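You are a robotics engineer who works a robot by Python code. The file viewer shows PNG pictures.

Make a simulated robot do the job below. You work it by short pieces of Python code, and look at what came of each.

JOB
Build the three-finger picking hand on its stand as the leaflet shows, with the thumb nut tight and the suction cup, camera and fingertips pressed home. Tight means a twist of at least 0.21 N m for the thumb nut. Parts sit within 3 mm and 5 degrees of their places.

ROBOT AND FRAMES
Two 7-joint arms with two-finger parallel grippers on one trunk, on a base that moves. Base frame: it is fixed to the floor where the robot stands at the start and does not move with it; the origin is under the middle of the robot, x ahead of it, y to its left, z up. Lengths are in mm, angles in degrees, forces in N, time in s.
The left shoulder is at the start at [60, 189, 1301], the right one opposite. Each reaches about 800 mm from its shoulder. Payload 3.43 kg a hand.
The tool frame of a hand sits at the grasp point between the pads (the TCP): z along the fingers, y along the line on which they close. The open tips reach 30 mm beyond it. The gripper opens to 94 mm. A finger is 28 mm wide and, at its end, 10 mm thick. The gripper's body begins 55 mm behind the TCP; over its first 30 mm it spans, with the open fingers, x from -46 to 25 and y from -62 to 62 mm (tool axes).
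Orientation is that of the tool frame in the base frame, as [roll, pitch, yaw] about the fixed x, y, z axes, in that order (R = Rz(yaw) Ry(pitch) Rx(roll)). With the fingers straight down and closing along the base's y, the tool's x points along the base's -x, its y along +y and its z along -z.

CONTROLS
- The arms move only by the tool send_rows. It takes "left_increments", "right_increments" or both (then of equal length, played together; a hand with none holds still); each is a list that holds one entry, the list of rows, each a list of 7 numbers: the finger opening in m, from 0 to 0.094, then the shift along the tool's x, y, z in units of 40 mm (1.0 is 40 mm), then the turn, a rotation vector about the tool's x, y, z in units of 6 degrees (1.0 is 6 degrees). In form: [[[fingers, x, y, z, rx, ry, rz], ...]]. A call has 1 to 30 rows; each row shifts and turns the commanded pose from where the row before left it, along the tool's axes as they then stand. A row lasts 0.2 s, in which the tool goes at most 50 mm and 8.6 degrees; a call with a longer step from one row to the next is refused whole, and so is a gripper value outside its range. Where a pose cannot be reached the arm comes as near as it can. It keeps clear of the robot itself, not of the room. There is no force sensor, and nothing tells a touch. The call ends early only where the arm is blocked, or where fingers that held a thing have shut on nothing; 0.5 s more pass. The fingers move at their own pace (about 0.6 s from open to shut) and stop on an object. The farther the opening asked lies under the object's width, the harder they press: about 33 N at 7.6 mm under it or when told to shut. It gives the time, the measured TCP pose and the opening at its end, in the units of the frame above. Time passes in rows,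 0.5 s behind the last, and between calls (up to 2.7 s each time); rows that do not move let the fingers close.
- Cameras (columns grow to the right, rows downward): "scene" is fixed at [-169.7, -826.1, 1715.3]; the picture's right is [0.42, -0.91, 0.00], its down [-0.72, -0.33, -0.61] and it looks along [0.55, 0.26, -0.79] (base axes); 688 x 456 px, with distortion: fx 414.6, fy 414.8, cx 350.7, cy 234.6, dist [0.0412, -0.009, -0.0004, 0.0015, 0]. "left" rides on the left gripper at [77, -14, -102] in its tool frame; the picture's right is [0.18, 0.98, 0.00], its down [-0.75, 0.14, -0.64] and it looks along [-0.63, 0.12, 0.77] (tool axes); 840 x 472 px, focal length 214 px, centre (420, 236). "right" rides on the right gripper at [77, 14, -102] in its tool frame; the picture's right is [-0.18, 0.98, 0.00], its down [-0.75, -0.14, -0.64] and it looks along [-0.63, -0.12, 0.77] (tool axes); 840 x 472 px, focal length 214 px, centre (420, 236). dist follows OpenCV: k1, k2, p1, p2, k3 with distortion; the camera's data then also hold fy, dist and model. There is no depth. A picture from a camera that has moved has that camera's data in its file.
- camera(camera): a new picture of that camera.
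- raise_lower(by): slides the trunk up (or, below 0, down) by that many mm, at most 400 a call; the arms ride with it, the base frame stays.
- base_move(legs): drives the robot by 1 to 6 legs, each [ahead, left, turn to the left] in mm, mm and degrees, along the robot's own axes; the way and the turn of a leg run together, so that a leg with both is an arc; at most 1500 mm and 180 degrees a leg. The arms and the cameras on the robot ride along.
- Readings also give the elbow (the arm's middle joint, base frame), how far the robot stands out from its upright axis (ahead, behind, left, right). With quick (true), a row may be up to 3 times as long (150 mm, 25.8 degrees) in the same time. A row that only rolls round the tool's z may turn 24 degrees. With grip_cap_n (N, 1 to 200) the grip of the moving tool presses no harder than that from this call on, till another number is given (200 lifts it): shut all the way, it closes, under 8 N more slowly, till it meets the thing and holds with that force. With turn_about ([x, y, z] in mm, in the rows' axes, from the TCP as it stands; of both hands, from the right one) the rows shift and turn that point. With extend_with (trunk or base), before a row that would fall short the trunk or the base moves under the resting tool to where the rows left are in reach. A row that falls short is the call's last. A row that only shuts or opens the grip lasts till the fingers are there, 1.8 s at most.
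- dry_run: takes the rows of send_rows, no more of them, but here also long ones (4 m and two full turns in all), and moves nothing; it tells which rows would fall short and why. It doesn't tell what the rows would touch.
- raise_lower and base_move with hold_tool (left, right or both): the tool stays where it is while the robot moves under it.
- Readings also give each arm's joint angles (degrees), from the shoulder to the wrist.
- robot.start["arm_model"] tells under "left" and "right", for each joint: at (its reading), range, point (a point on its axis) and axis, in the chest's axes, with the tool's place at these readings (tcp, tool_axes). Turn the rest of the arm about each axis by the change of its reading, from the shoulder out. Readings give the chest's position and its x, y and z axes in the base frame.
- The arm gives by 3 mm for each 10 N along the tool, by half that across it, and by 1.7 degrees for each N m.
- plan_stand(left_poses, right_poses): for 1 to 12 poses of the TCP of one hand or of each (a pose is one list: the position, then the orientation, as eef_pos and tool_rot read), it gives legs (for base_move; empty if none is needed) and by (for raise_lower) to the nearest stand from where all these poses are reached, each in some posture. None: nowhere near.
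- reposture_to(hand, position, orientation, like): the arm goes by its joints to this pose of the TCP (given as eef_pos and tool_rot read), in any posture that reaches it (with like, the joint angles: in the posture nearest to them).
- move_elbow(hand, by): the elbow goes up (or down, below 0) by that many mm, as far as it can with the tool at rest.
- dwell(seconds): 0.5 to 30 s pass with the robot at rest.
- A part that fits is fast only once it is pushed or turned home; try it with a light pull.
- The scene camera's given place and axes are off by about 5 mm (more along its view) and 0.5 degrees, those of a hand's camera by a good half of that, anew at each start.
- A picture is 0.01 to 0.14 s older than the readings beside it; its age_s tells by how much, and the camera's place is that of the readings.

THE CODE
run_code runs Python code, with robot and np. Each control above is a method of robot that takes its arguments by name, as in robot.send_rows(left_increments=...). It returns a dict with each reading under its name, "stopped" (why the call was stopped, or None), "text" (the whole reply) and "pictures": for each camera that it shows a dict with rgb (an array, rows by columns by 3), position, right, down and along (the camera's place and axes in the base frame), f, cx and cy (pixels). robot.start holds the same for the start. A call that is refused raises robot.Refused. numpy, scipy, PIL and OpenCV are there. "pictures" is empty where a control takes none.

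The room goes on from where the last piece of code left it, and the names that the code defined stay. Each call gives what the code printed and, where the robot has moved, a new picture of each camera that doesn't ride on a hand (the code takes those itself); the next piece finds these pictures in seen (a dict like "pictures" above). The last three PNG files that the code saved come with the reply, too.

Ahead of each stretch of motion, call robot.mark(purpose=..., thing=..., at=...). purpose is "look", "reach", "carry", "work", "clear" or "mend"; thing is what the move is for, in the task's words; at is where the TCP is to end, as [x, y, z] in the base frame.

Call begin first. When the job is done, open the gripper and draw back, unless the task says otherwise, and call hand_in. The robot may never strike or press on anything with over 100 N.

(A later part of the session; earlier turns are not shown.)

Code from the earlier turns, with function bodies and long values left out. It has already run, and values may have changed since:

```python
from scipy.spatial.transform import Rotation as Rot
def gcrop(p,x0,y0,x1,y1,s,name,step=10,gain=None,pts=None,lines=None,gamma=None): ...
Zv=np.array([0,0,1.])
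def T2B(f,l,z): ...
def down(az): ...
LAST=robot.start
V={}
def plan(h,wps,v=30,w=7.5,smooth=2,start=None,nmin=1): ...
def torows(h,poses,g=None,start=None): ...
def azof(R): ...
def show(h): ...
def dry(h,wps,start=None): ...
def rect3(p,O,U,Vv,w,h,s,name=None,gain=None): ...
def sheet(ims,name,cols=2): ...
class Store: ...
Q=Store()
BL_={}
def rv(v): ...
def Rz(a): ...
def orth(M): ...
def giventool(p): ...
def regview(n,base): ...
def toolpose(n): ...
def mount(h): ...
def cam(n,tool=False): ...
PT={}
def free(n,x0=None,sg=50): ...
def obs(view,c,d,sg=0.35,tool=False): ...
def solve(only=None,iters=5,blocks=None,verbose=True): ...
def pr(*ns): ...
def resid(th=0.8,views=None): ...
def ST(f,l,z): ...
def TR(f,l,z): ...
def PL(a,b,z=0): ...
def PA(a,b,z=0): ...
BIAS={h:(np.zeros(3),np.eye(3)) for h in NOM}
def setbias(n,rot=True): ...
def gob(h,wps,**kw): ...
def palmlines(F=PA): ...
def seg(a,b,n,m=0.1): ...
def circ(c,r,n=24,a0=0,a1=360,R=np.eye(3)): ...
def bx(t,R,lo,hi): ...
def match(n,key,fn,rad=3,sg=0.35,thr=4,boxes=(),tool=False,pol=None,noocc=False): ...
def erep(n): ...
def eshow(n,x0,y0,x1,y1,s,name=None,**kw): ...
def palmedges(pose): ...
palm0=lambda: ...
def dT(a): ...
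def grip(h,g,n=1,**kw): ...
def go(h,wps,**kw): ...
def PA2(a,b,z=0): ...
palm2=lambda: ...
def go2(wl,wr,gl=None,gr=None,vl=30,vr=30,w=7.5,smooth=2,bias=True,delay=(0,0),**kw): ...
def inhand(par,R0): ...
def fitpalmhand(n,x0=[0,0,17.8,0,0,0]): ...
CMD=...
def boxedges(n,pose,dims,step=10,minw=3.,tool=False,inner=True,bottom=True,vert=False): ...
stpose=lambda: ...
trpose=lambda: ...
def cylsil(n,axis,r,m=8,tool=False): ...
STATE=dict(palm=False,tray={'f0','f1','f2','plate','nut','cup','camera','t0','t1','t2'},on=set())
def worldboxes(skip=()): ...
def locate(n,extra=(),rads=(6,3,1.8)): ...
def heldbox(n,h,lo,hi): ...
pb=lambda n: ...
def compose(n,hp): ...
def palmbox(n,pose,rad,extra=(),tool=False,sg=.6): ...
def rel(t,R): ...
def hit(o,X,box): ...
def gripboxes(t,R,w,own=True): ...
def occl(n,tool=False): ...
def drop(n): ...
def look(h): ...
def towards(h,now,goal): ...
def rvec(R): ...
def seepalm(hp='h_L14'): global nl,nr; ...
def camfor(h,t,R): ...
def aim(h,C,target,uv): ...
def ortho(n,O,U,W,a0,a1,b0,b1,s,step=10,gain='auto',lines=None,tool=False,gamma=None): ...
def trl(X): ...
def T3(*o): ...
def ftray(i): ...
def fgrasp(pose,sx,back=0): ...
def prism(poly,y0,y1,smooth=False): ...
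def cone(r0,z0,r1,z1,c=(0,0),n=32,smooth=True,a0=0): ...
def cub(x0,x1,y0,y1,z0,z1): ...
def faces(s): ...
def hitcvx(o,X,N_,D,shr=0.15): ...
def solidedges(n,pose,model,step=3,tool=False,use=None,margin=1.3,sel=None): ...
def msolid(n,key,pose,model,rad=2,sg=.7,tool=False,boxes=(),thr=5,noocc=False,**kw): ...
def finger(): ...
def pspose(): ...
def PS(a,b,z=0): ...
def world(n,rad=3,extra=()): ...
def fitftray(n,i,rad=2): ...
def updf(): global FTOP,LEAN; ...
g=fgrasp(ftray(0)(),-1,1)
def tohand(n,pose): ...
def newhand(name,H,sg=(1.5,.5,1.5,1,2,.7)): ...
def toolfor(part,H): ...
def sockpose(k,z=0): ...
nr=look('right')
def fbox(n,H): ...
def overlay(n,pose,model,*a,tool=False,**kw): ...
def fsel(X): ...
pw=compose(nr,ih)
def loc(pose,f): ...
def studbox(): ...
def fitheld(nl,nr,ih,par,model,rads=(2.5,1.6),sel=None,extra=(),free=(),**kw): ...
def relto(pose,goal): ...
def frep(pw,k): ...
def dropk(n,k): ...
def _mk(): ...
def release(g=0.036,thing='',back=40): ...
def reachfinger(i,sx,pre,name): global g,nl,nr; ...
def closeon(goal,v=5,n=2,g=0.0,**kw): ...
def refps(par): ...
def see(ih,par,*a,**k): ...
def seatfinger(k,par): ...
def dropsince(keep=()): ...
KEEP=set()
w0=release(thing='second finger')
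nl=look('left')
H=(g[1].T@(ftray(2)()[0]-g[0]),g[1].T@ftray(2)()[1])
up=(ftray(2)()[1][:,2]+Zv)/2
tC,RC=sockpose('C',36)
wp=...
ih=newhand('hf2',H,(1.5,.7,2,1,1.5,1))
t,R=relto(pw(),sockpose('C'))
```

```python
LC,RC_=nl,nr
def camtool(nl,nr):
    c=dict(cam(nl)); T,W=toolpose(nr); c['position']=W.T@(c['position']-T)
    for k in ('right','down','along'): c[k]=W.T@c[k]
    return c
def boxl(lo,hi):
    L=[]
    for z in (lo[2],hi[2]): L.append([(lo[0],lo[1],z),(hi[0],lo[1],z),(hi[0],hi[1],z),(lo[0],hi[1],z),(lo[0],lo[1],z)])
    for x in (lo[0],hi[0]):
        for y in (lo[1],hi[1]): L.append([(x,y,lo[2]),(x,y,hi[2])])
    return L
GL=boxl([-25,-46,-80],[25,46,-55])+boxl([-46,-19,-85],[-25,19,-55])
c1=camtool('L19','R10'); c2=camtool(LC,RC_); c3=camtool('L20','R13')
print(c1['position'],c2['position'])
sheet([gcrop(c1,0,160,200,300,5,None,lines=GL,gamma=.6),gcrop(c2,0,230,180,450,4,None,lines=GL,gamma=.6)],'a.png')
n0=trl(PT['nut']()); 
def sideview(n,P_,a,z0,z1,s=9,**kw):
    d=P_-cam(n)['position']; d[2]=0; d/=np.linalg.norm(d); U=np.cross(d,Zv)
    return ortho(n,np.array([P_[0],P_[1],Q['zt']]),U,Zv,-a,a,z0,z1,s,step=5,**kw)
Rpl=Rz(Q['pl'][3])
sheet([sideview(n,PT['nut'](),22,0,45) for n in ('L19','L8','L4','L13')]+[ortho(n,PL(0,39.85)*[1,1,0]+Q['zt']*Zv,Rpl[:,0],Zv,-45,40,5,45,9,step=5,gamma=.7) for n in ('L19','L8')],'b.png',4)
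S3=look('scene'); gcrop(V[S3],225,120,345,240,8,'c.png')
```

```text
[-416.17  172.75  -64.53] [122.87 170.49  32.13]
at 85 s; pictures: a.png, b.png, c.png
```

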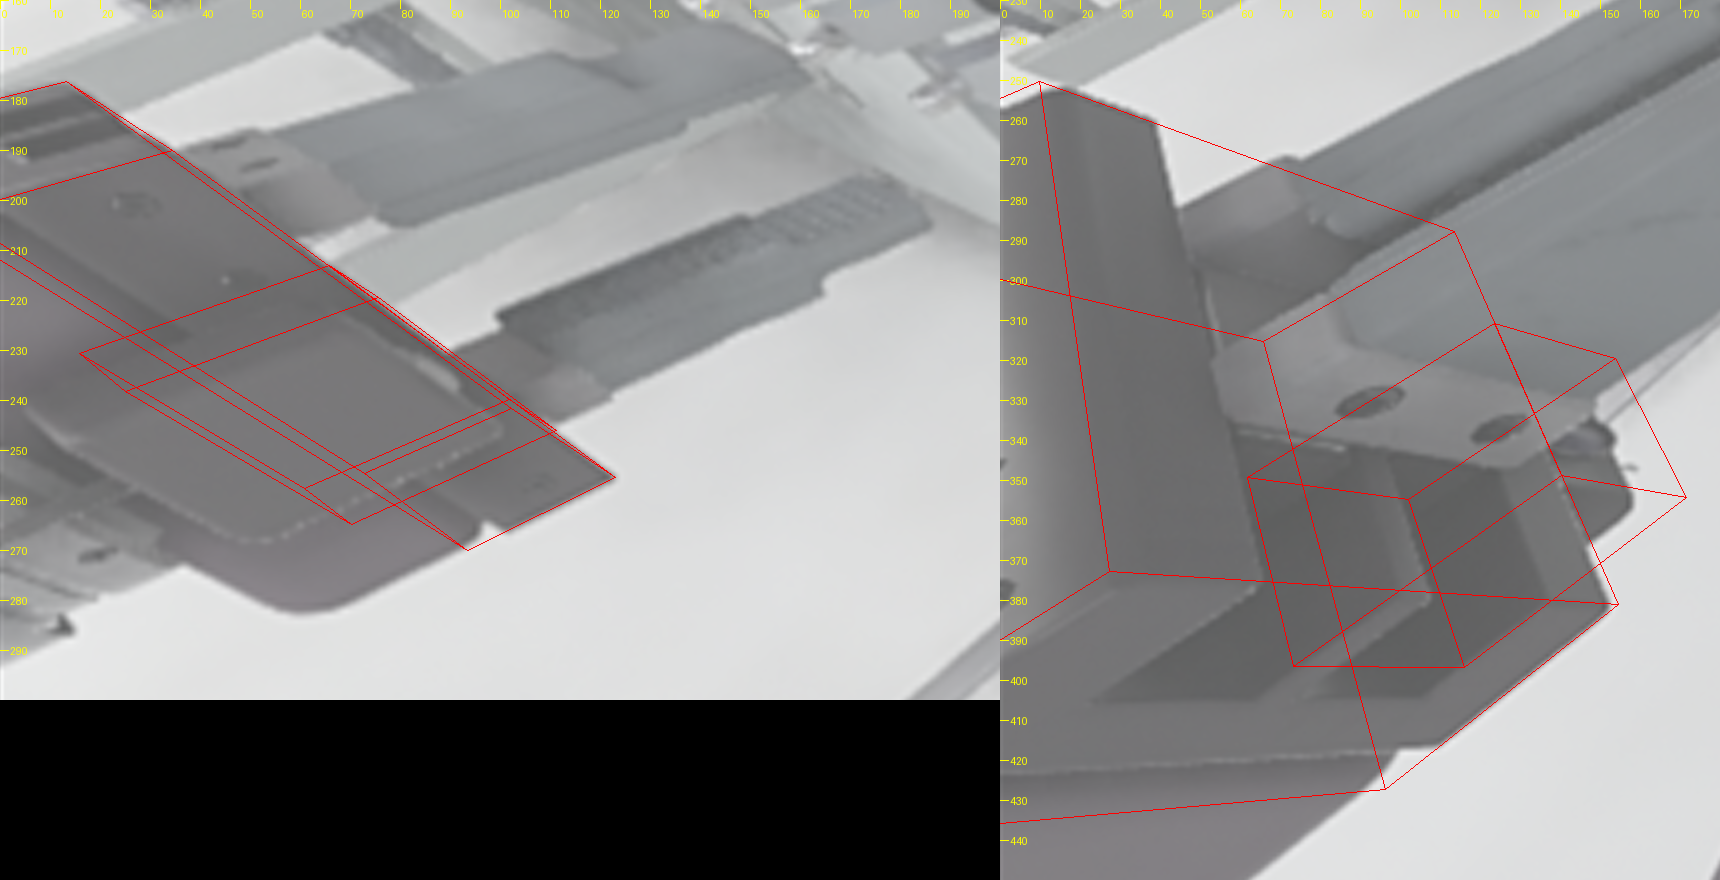

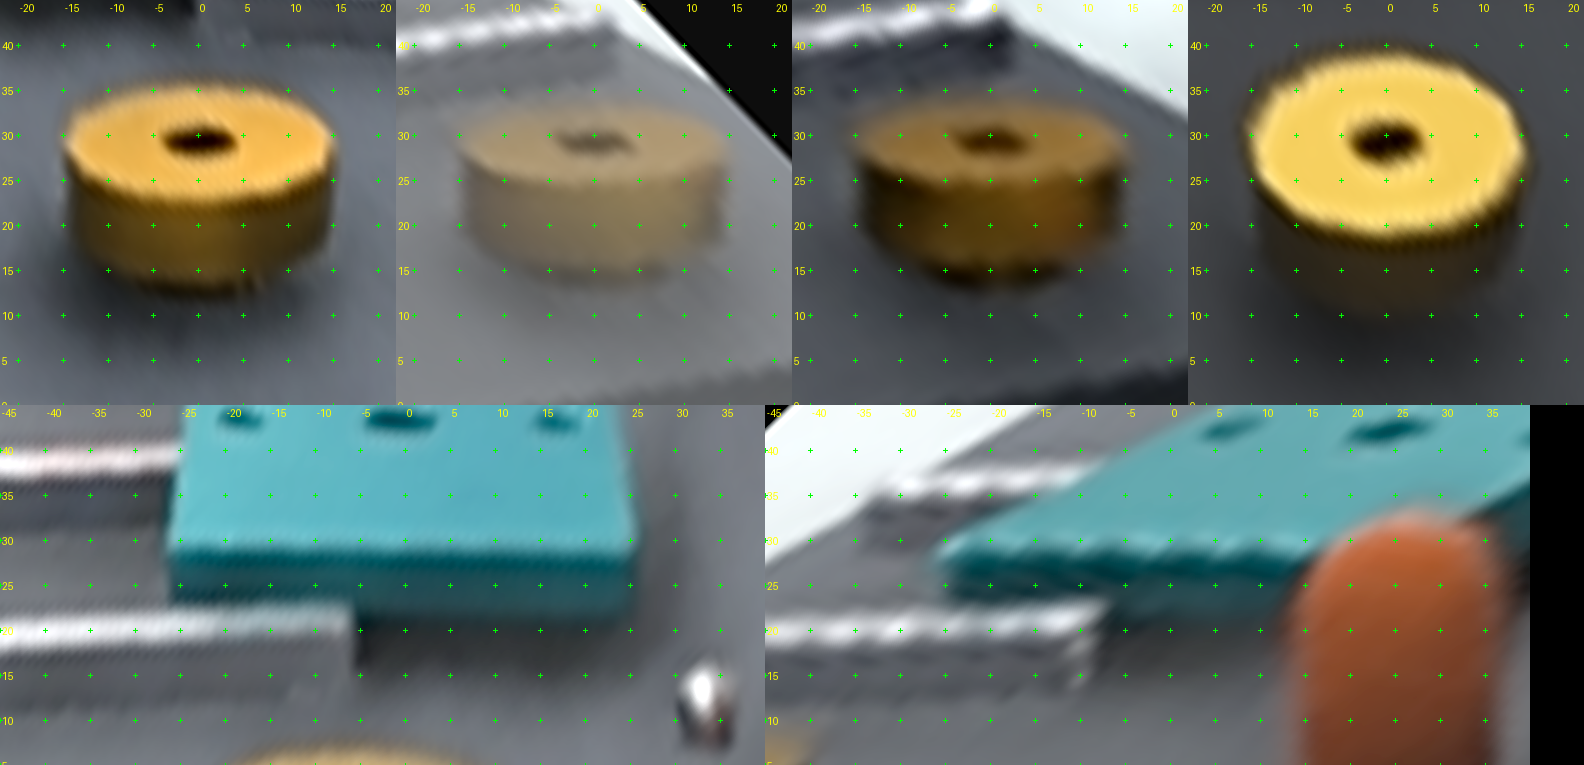

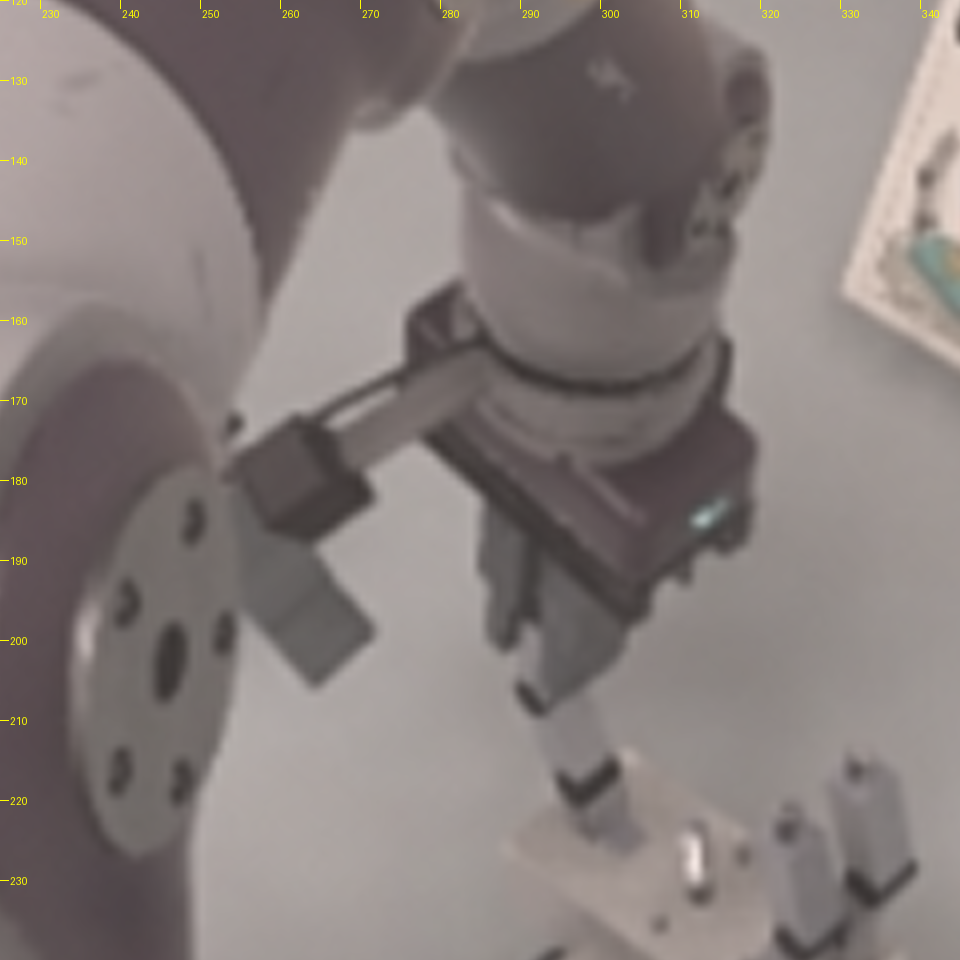

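```python
KEEP|={'R23',LC,RC_}
BIAS['right']=(np.array([.2,-.6,-1.3]),rv([0,.1,-.1]))
w0=release(thing='third finger',back=48); STATE['on'].add('C')
Q.add('pl6',list(trl(PL(0,0)))+[0,0,Q['pl'][3]-Q['tr'][2]],np.array([1,1,1,1.5,1.5,1])); Q.add('plm',[26,40,8,4.5,3,19],np.array([.3,.3,1,.5,.5,.3]))
def plpose(): q=Q['pl6']; return TR(*q[:3]),Rz(Q['tr'][2])@rv(q[3:])
def plate():
    m=Q['plm']; return [cub(-m[0],m[0],-m[1],m[1],-m[2],0),cone(m[3],0,m[3],.02,n=16),cone(m[4],0,m[4],.02,(m[5],0),n=12),cone(m[4],0,m[4],.02,(-m[5],0),n=12)]
def pgrasp(up=0): t,R=plpose(); return t+R@np.array([0,7,23+up]),R@down(90)
robot.mark(purpose='reach',thing='teal plate',at=pgrasp()[0].tolist())
wp=[w0,(ST(-5,-105,250),dT(145)),pgrasp(55),pgrasp(16)+(14,)]
n_=len(plan('right',wp,27)); gob('right',wp,v=27,g=[0.036]*5+[0.066]*(n_-5)) if len(plan('right',[(np.array(w[0])-BIAS['right'][0],BIAS['right'][1].T@w[1])+tuple(w[2:]) for w in wp],27))==n_ else gob('right',wp,v=27,g=[0.036]*5+[0.066]*30)
nr=look('right'); nl=look('left'); locate(nr); locate(nl); dropk(nr,'plate')
for rad in (3,1.6):
    for n in (nr,'R22','R5','R13','L13','L2','L19'): msolid(n,'pl6',plpose,plate,rad,sg=.6,boxes=worldboxes(['plate','A','B','C']),step=4)
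    solve(only=['pl6','plm','v_'+nr],iters=2)
pr('pl6','plm'); erep(nr); setbias(nr)
eshow(nr,240,60,580,280,5,'a.png'); gcrop(V[nl],0,0,420,400,3,'b.png',step=50)
```

```text
right t 85.7 meas [ 393.1 -424.5  996.8] [167.4, 0.2, 162.9] err [ 0.  -1.5 -1.9] [ 0.08  0.03 -0.38] w 35.8 J [-30.4, 15.3, 55.9, 73.9, 22.0, 29.9, 12.2] chest z 1228.2
right t 90.7 meas [ 271.5 -750.   871.2] [179.9, 0.0, 83.6] err [-0.1 -1.6 -0.7] [-0.01  0.   -0.08] w 65.7 J [18.7, 28.4, 62.0, 76.9, 0.1, 12.5, 61.0] chest z 1228.5
rms 1.24 n 1562 par 18
rms 0.51 n 1401 par 18
pl6 [-27.02, -13.2, 30.32, -2.39, 0.27, 9.77] +- [0.02, 0.05, 0.05, 0.1, 0.13, 0.05]
plm [26.19, 39.06, 6.92, 4.34, 2.74, 18.99] +- [0.03, 0.05, 0.13, 0.05, 0.05, 0.07]
R27 {'tray': (20, 0.13), 'nut': (5, 0.44), 'pl6': (184, 0.26)}
tool R27 [ 271.49 -749.49  870.46] az 83.54 bias [-0.15 -1.1  -1.42] [-0.14 -0.   -0.14]
at 91 s; pictures: scene, a.png, b.png
```

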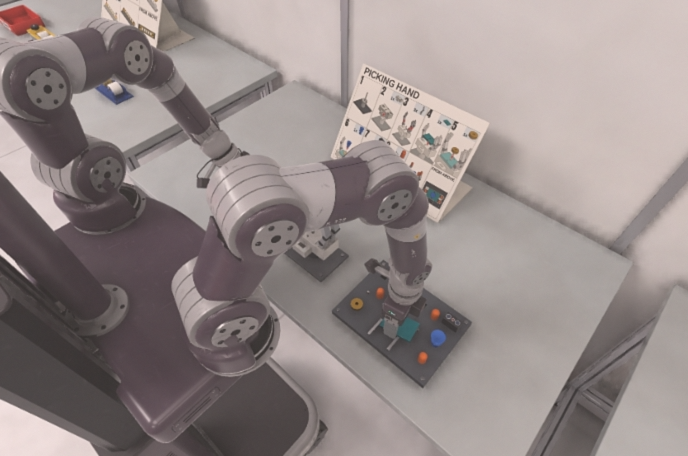

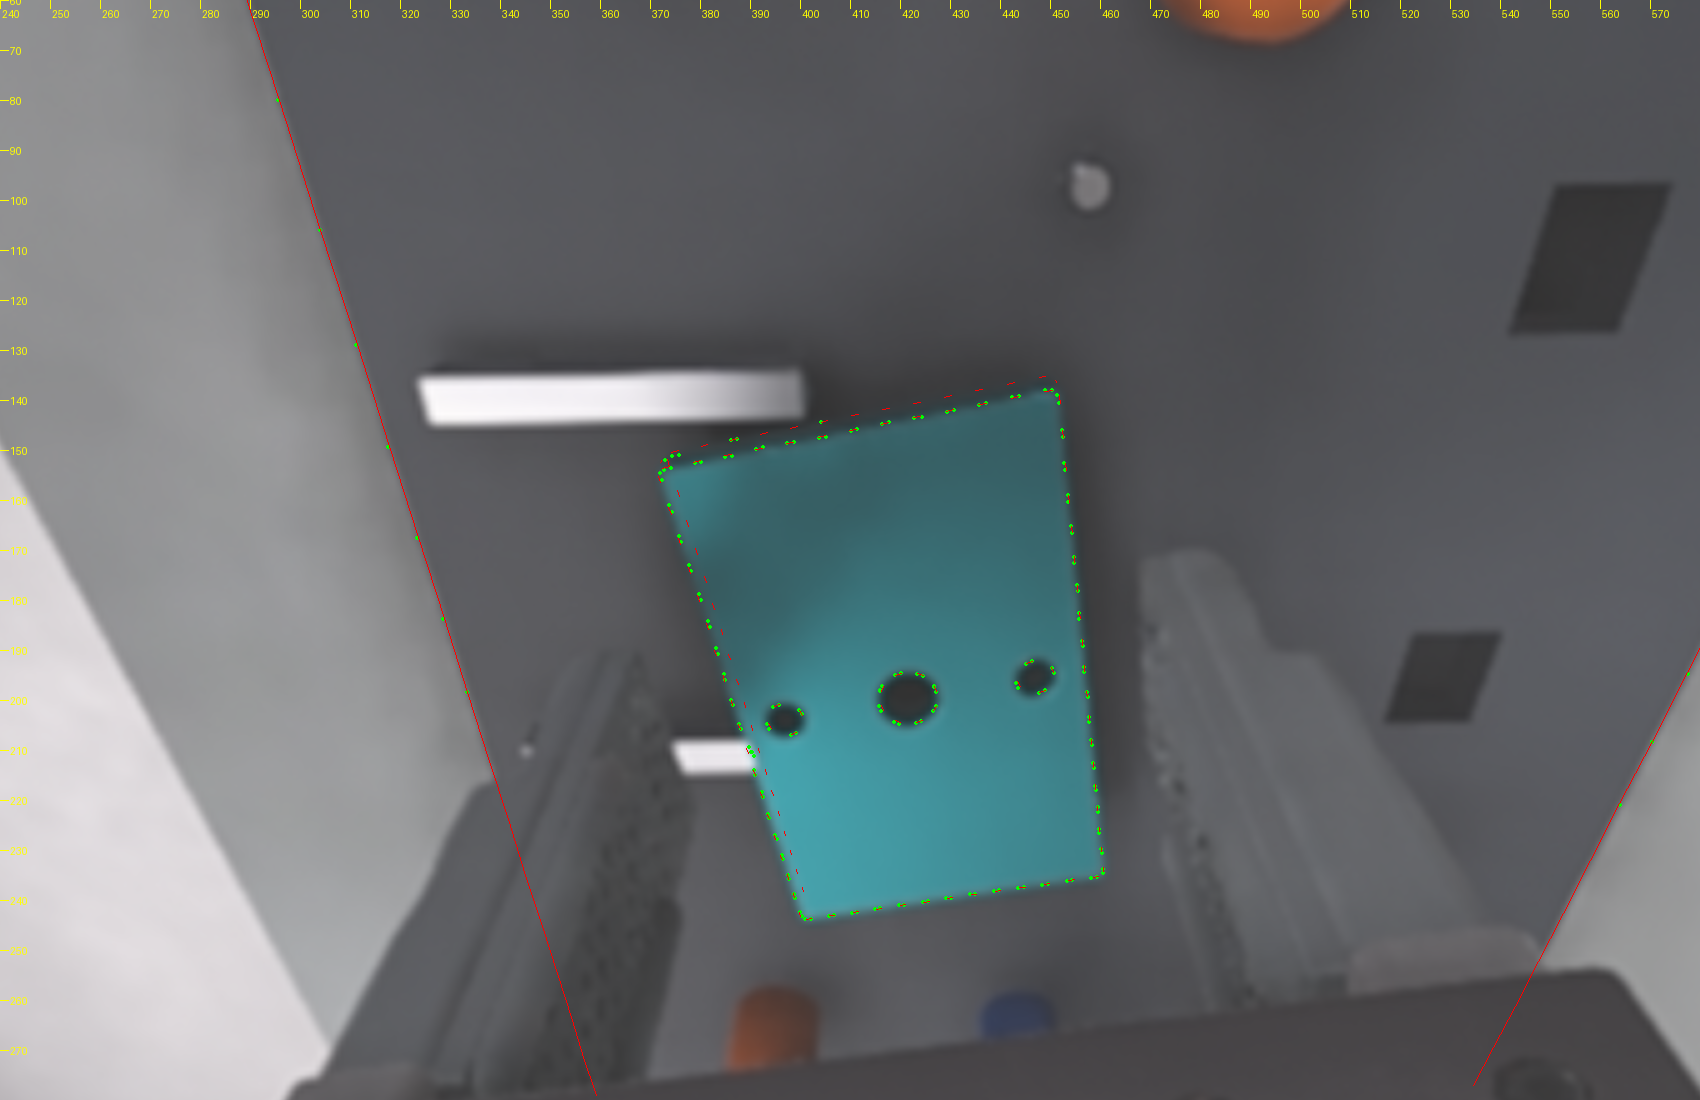

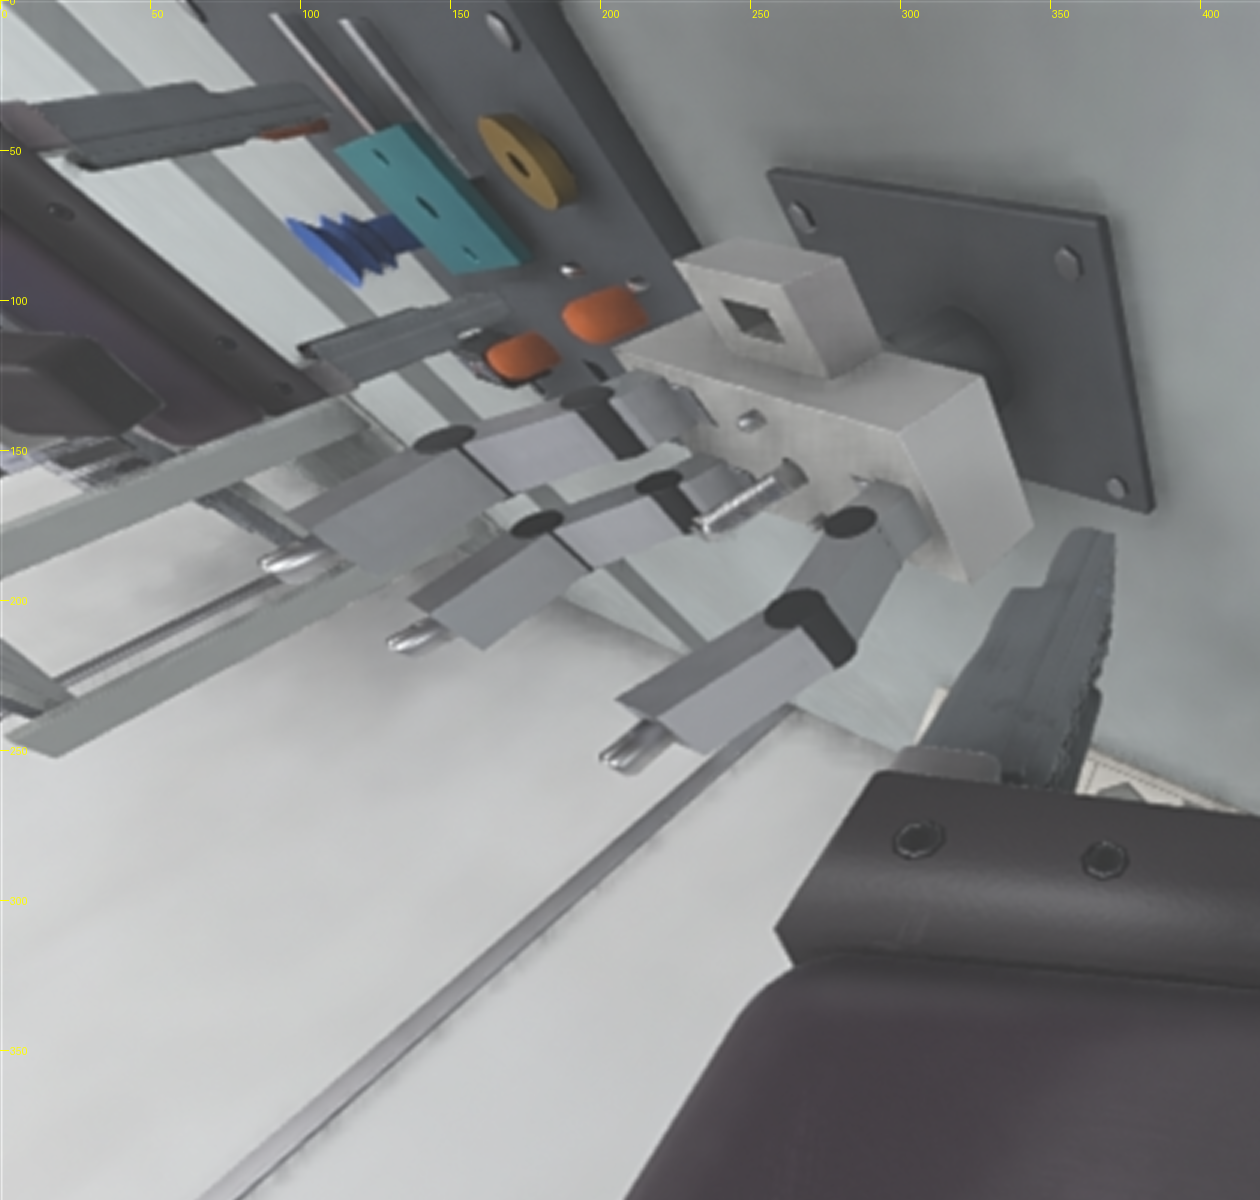

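```python
def PL(a,b,z=0): t,R=plpose(); return t+R@np.array([a,b,z],float)
KEEP|={nr,nl}; LF3=nl; dropsince()
PSN=Q['ps'].copy()
for n in ('L19','L20','R13','R23',LC,RC_):
    for k in ('pbox','lbox','palm'): dropk(n,k)
drop(LC); drop(RC_)
solve(iters=2); pr('pl6','plm','mt_right','mt_left','ps','st','zt'); setbias(nr)
def pgrasp(up=0): t,R=plpose(); return t+R@np.array([0,7,23.9+up]),R@down(90)
g=pgrasp(); gob('right',[g],v=6)
nr=look('right'); locate(nr); msolid(nr,'pl6',plpose,plate,2.5,sg=.6,step=4); solve(only=['v_'+nr],iters=3,verbose=False); setbias(nr)
T,W=toolpose(nr); print('goal in tool',W.T@(g[0]-T),rvec(W.T@g[1]))
eshow(nr,300,100,540,280,5,'a.png')
```

```text
rms 0.45 n 9987 par 391
pl6 [-27.07, -13.2, 30.49, -2.33, 0.2, 9.77] +- [0.06, 0.1, 0.11, 0.09, 0.12, 0.05]
plm [26.17, 39.07, 6.99, 4.35, 2.75, 18.99] +- [0.03, 0.06, 0.13, 0.05, 0.05, 0.07]
mt_right [-1.74, -0.31, 1.35, -0.27, -0.09, -0.17] +- [0.25, 0.12, 0.43, 0.06, 0.04, 0.04]
mt_left [1.54, -2.06, -2.49, 0.68, 0.27, 0.05] +- [0.25, 0.14, 0.44, 0.05, 0.04, 0.04]
ps [-0.45, -0.44, 95.08, 0.02, -0.04, -0.55] +- [0.2, 0.3, 0.25, 0.09, 0.09, 0.13]
st [379.84, -471.88, -15.88] +- [0.31, 0.29, 0.05]
zt [801.21] +- [0.45]
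tool R27 [ 271.45 -749.65  870.41] az 83.54 bias [-0.2  -1.26 -1.46] [-0.13 -0.05 -0.14]
right t 91.7 meas [ 272.8 -747.6  854.2] [-179.5, 2.1, 84.0] err [ 0.6 -0.8 -2.6] [ 0.08  0.04 -0.03] w 65.7 J [17.1, 30.6, 63.7, 73.9, -10.4, 11.5, 72.7] chest z 1228.5
tool R28 [ 272.25 -748.15  855.66] az 83.77 bias [ 0.05 -1.37 -1.1 ] [ 0.1   0.03 -0.26]
goal in tool [ 0.1  -0.26  0.36] [-0.1  -0.22 -0.11]
at 92 s; pictures: scene, a.png
```

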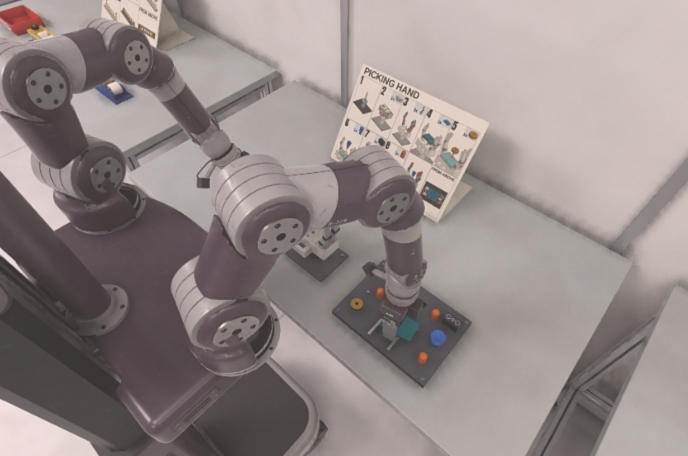

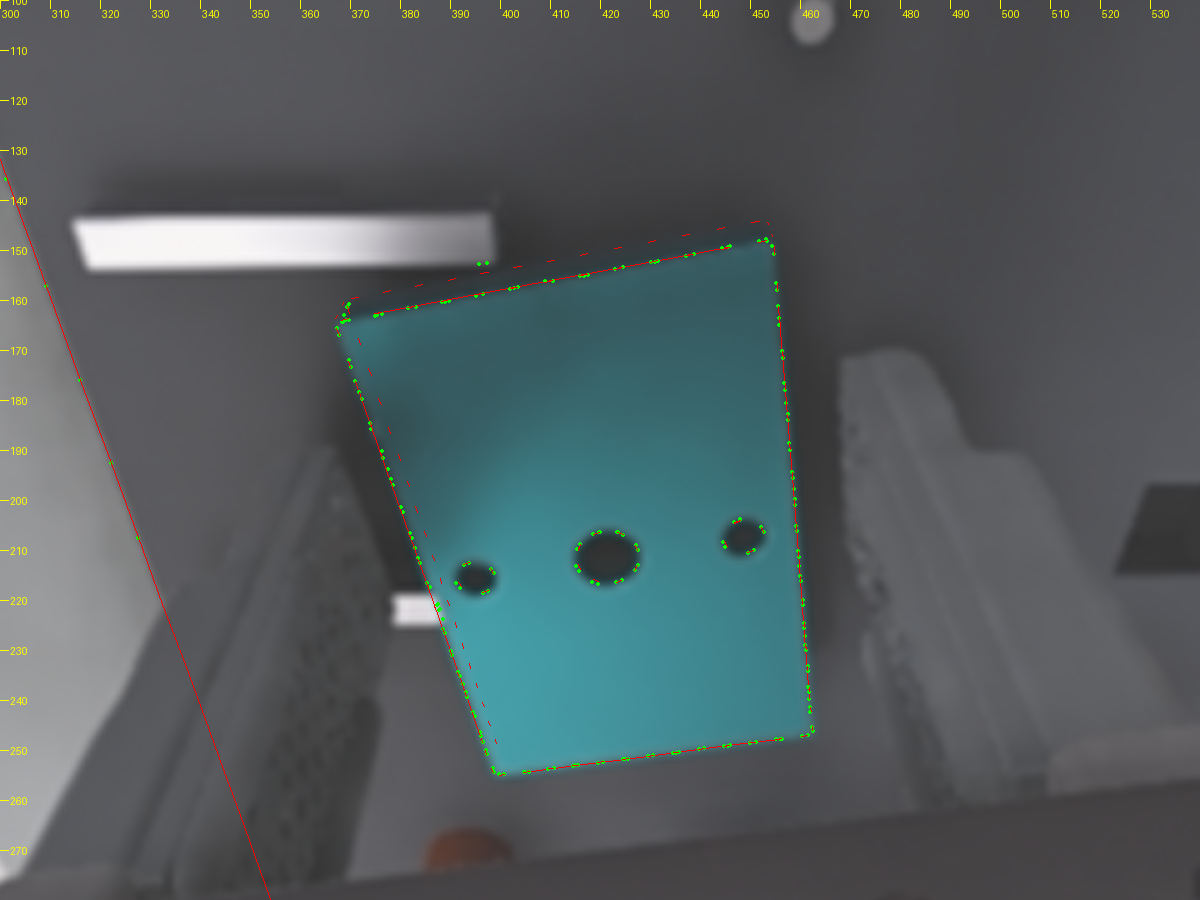

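```python
H=tohand(nr,plpose())
grip('right',0.0,2)
assert 49<LAST['right_gripper_width']<54
robot.mark(purpose='carry',thing='teal plate',at=ST(0,7,126).tolist())
go('right',[(CMD['right'][0]+[0,0,20],None)],v=6)
STATE['tray'].discard('plate')
def plbox(n,H):
    T,W=toolpose(n); return [bx(T+W@H[0],W@H[1],[-28,-41,-9],[28,41,2])]
ih=newhand('hpl',H,(1,.5,1,1,2,.5))
nr=look('right'); nl=look('left'); locate(nr,plbox(nr,H)); locate(nl,plbox(nr,H)); fitheld(nl,nr,ih,'hpl',plate); pr('hpl'); print(H[0]); setbias(nr); erep(nr); erep(nl)
sheet([eshow(nr,340,120,500,280,5),eshow(nl,40,20,200,130,7)],'a.png')
```

```text
right t 92.6 meas [ 272.6 -747.4  854.4] [-179.2, 2.0, 83.9] err [ 0.4 -0.6 -2.4] [ 0.21  0.32 -0.15] w 51.6 J [17.1, 30.6, 63.6, 73.9, -10.4, 11.6, 72.6] chest z 1228.5
right t 94.6 meas [ 272.6 -747.3  875.4] [-179.2, 2.0, 83.9] err [ 0.4 -0.5 -1.4] [ 0.21  0.32 -0.15] w 51.6 J [17.0, 26.7, 63.0, 77.1, -9.3, 13.1, 71.6] chest z 1228.5
hpl [-7.21, -0.12, 24.53, 0.09, -0.24, 0.06] +- [0.11, 0.07, 0.18, 0.24, 0.13, 0.12]
[-7.   -0.2  24.23]
tool R29 [ 272.07 -747.6   875.66] az 83.79 bias [-0.13 -0.82 -1.1 ] [ 0.2   0.25 -0.26]
R29 {'tray': (22, 0.07), 'nut': (5, 0.32), 'held': (183, 0.27)}
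L35 {'stand': (54, 0.17), 'tray': (12, 0.3), 'nut': (16, 0.11), 'pbox': (51, 0.29), 'lbox': (25, 0.25), 'palm': (18, 0.12), 'held': (193, 0.42)}
at 95 s; pictures: scene, a.png
```

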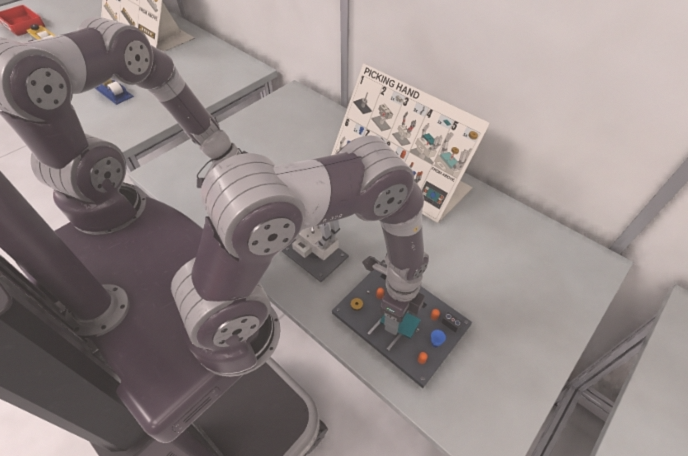

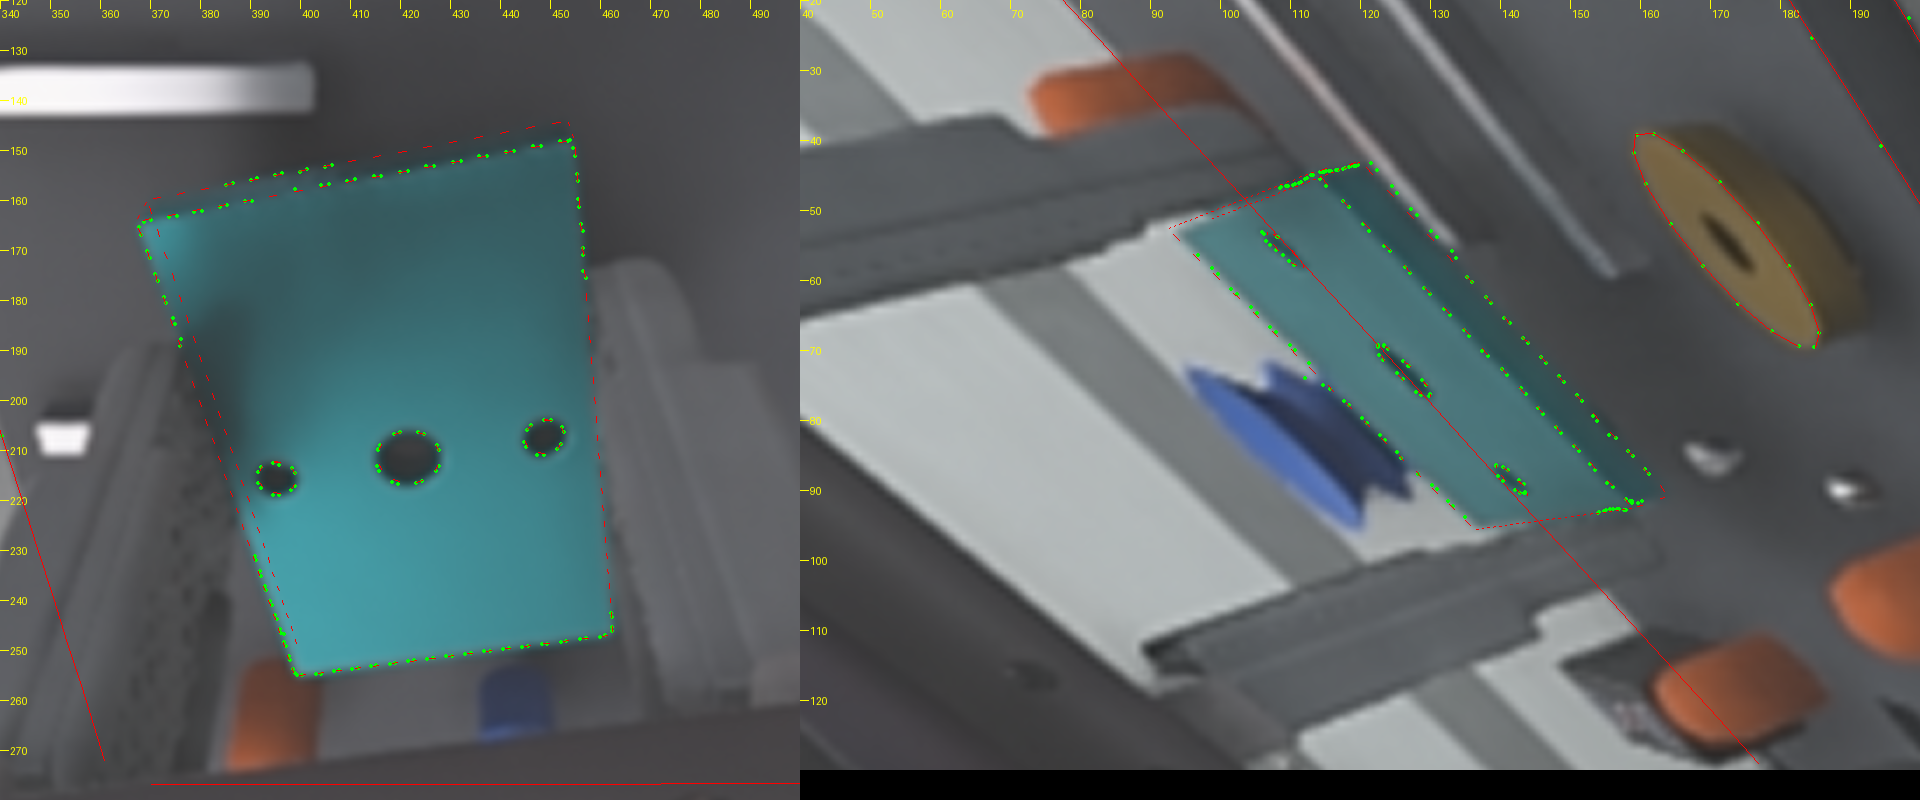

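```python
H=ih()
def plgoal(z): return ST(0,0,z),Rz(Q['st'][2]+Q['ps'][5])
wp=[toolfor((ST(-5,-135,216),plgoal(0)[1]),H),toolfor(plgoal(226),H),toolfor(plgoal(145),H)+(15,)]
dry('right',[w[:2] for w in wp])
gob('right',wp,v=24)
see(ih,'hpl',plate,plbox)
def plrep():
    t,R=relto(pw(),plgoal(0)); print('top',t,'bottom',t-R[:,2]*7,'rot',rvec(R))
plrep(); erep(nr); erep(nl)
sheet([eshow(nr,320,40,540,280,4),eshow(nl,130,90,330,260,5)],'a.png')
```

```text
every row is in reach
right t 100.0 meas [ 382.2 -463.6  970.1] [179.6, -0.3, 73.5] err [ 0.1  0.8 -1.8] [-0.07 -0.1  -0.28] w 51.6 J [-30.7, 21.8, 50.4, 77.1, 0.1, 30.1, 120.5] chest z 1227.9
tool R30 [ 382.42 -464.18  971.01] az 73.42 bias [ 0.34  0.18 -0.88] [-0.01  0.08 -0.36]
hpl [-7.26, -0.12, 24.58, 0.1, -0.05, 0.04] +- [0.06, 0.04, 0.07, 0.16, 0.08, 0.09]
held rms [(101, 0.4), (146, 0.44)]
ps [-0.55, -0.48, 94.99, 0.04, -0.04, -0.53] +- [0.15, 0.18, 0.2, 0.08, 0.09, 0.11]
top [  0.12   0.96 145.13] bottom [  0.16   0.96 138.13] rot [ 0.04 -0.27 -0.08]
R30 {'stand': (28, 0.22), 'tray': (2, 0.44), 'pbox': (13, 0.23), 'lbox': (4, 0.24), 'held': (146, 0.44)}
L36 {'stand': (54, 0.16), 'tray': (15, 0.25), 'nut': (16, 0.15), 'pbox': (53, 0.3), 'lbox': (21, 0.25), 'palm': (18, 0.11), 'held': (101, 0.4)}
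at 100 s; pictures: scene, a.png
```

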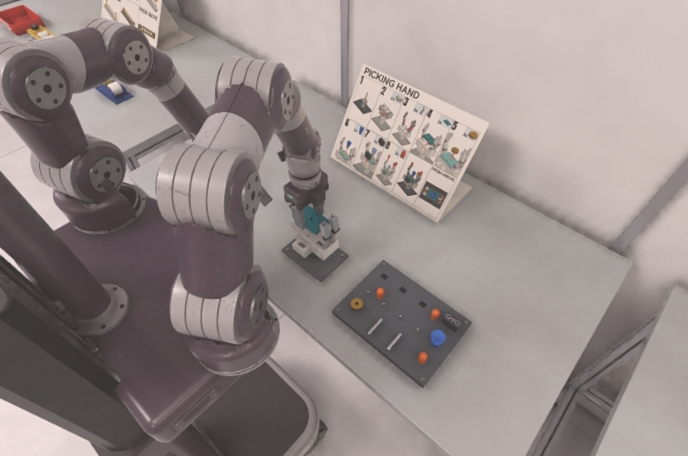

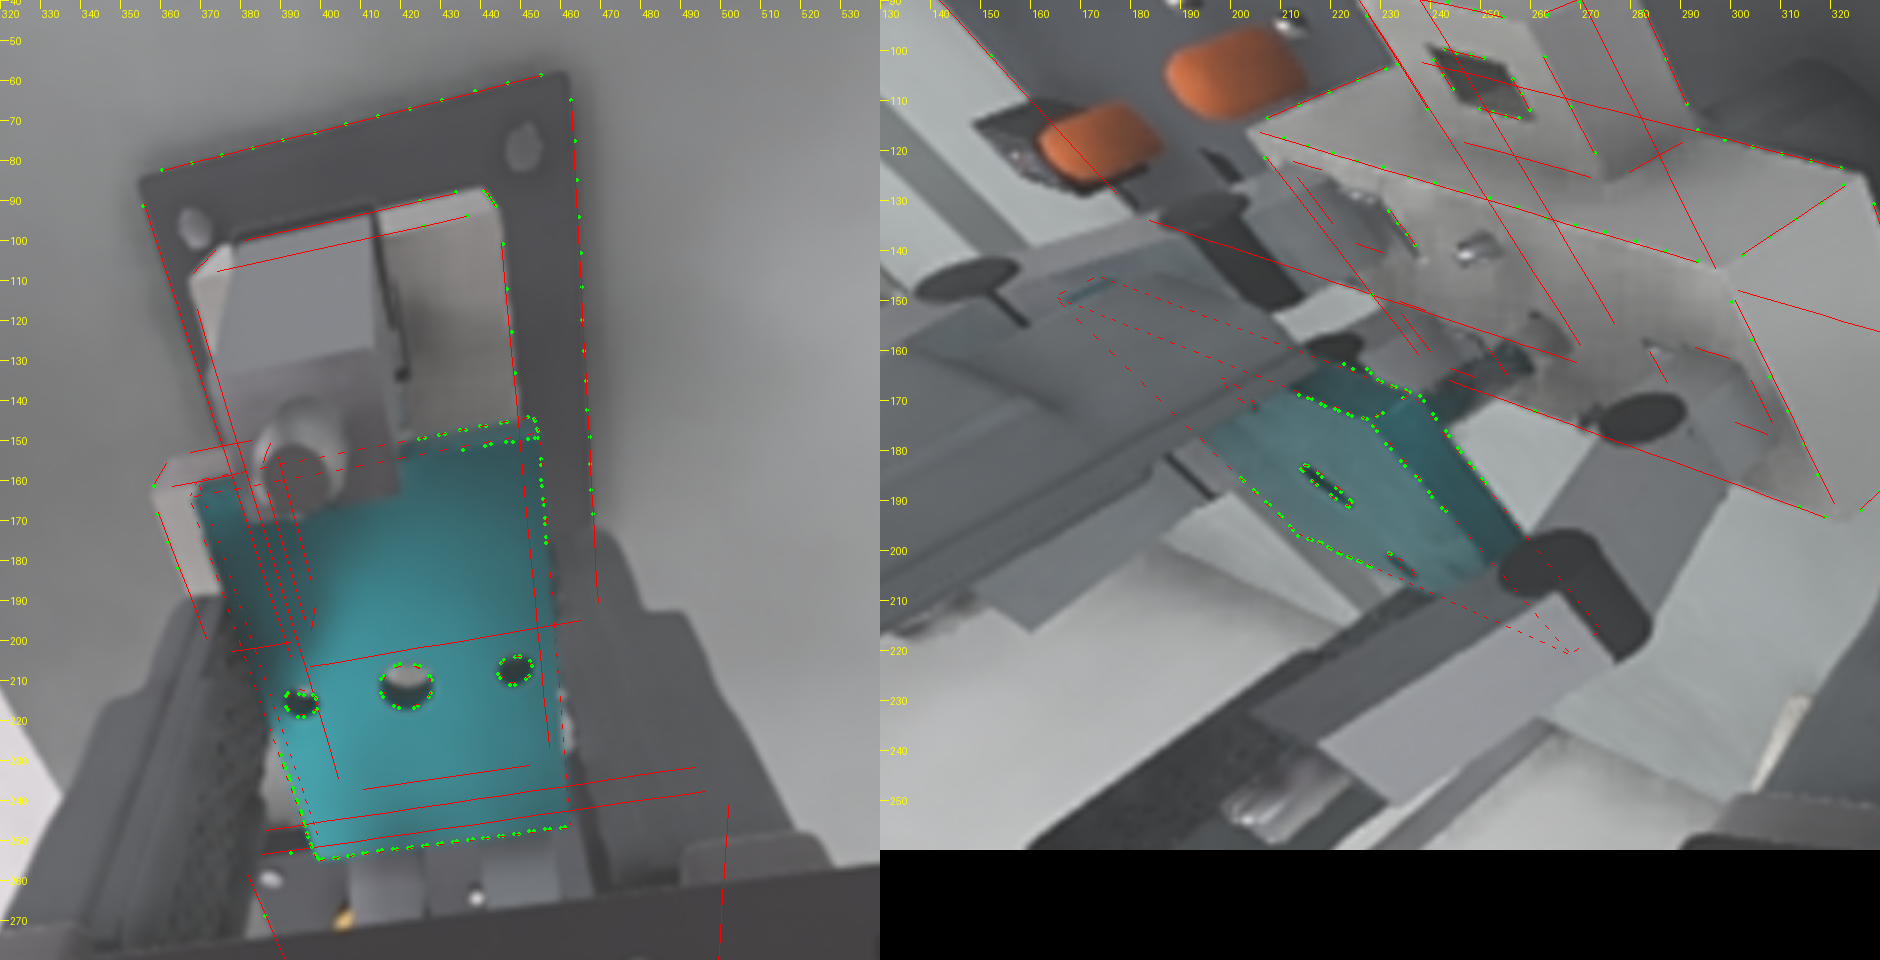

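```python
SX,SY=-0.1,-0.15
def plgoal(z): return ST(SX,SY,z),Rz(Q['st'][2]+Q['ps'][5])
go('right',[towards('right',pw(),plgoal(140))],v=2.6)
see(ih,'hpl',plate,plbox); plrep()
t,R=relto(pw(),plgoal(0))
if np.hypot(*t[:2])<.7:
    go('right',[towards('right',pw(),plgoal(139))+(1.2,),towards('right',pw(),plgoal(134.5))],v=2.2)
    see(ih,'hpl',plate,plbox); plrep()
sheet([eshow(nr,340,100,500,280,5),eshow(nl,150,110,310,240,5)],'a.png')
```

```text
right t 101.0 meas [ 381.9 -465.5  964.7] [179.7, -0.3, 73.5] err [ 0.2 -0.1 -2.1] [-0.08 -0.27 -0.36] w 51.6 J [-30.5, 22.3, 50.7, 77.0, 0.1, 29.4, 120.3] chest z 1227.9
tool R31 [ 381.16 -466.12  965.98] az 73.46 bias [-0.5  -0.74 -0.79] [-0.06 -0.2  -0.4 ]
hpl [-7.3, -0.12, 24.59, 0.05, 0.03, -0.03] +- [0.05, 0.04, 0.05, 0.12, 0.07, 0.07]
held rms [(108, 0.35), (145, 0.45)]
ps [-0.55, -0.47, 94.98, 0.06, -0.0, -0.59] +- [0.15, 0.18, 0.2, 0.08, 0.09, 0.11]
top [ -0.28  -1.12 140.14] bottom [ -0.24  -1.11 133.14] rot [ 0.11 -0.26  0.08]
at 101 s; pictures: scene, a.png
```

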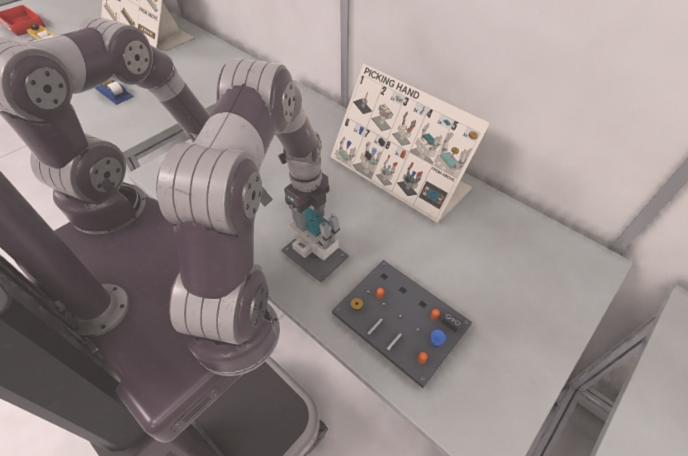

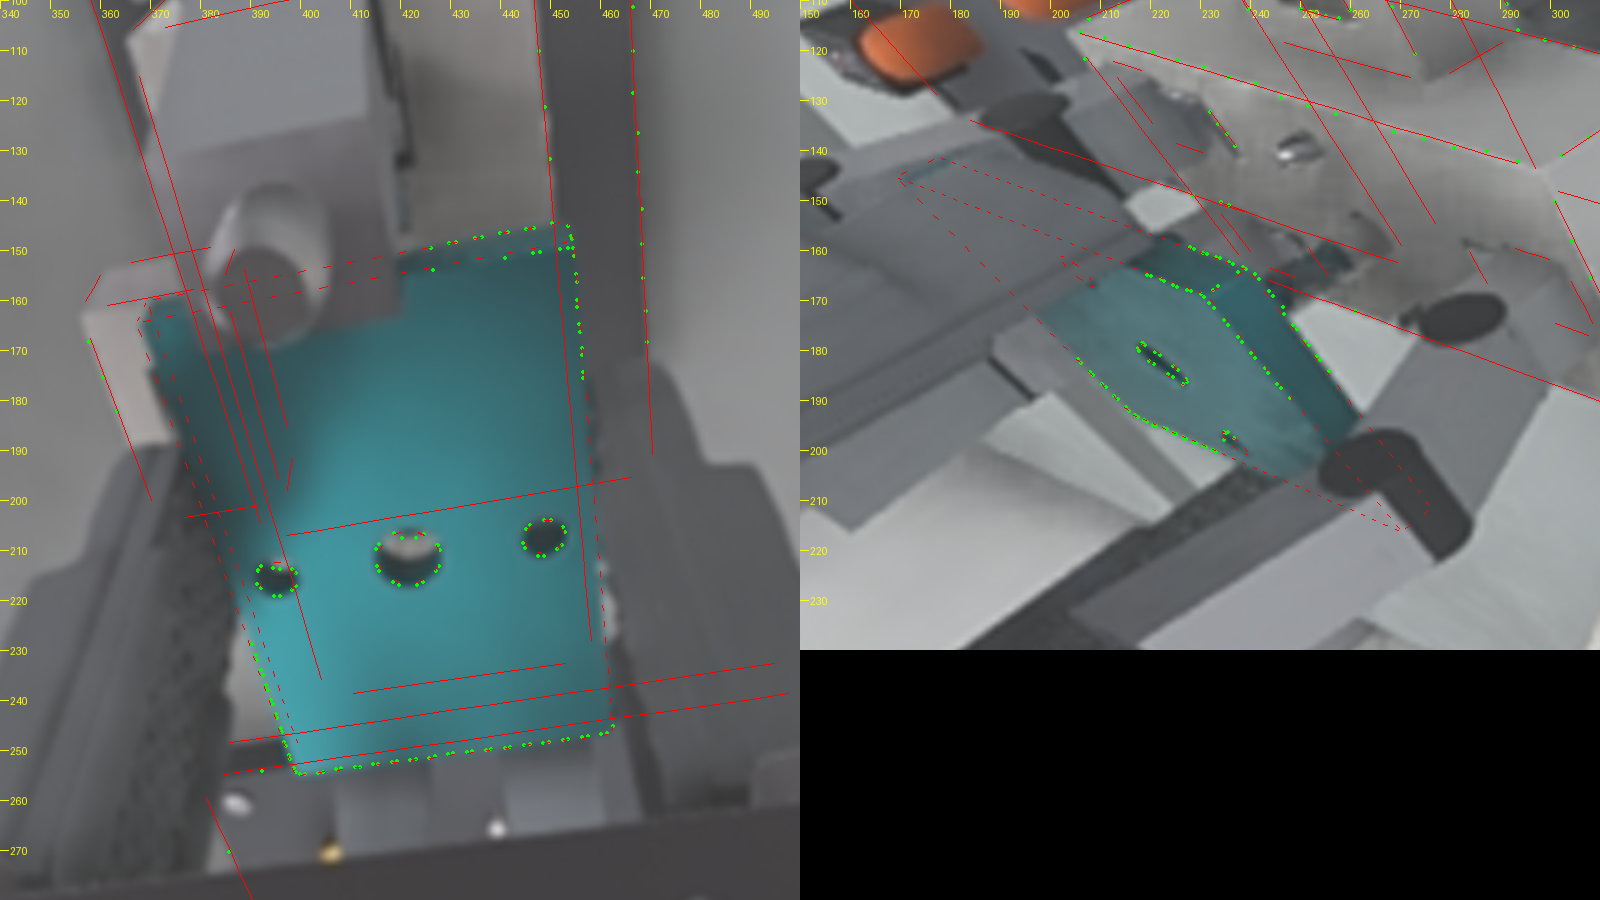

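```python
def damp(now,goal,k=.6):
    """aim only part of the lateral error (the rest is scatter)"""
    g,G=goal; e=g-now[0]; e[2]=0
    return g-(1-k)*e,Rot.from_rotvec(-(1-k)*np.radians(rvec(G@now[1].T))).as_matrix()@G
go('right',[towards('right',pw(),damp(pw(),plgoal(138.9),.65))],v=2,smooth=1)
see(ih,'hpl',plate,plbox); plrep()
```

```text
right t 101.7 meas [ 382.3 -463.9  963.2] [-179.7, -0.2, 73.4] err [ 0.2  0.8 -2.3] [ 0.01  0.15 -0.41] w 51.6 J [-30.3, 23.2, 50.3, 76.3, 1.0, 30.3, 119.5] chest z 1227.9
tool R32 [ 382.26 -465.01  964.59] az 73.32 bias [ 0.13 -0.28 -0.93] [ 0.15  0.32 -0.48]
hpl [-7.31, -0.12, 24.6, 0.02, 0.08, -0.05] +- [0.04, 0.03, 0.04, 0.11, 0.06, 0.06]
held rms [(103, 0.35), (146, 0.42)]
ps [-0.5, -0.52, 94.97, 0.04, -0.01, -0.54] +- [0.15, 0.18, 0.2, 0.08, 0.09, 0.11]
top [  0.11   0.22 138.76] bottom [  0.06   0.24 131.76] rot [ 0.15  0.43 -0.08]
at 102 s; pictures: scene
```

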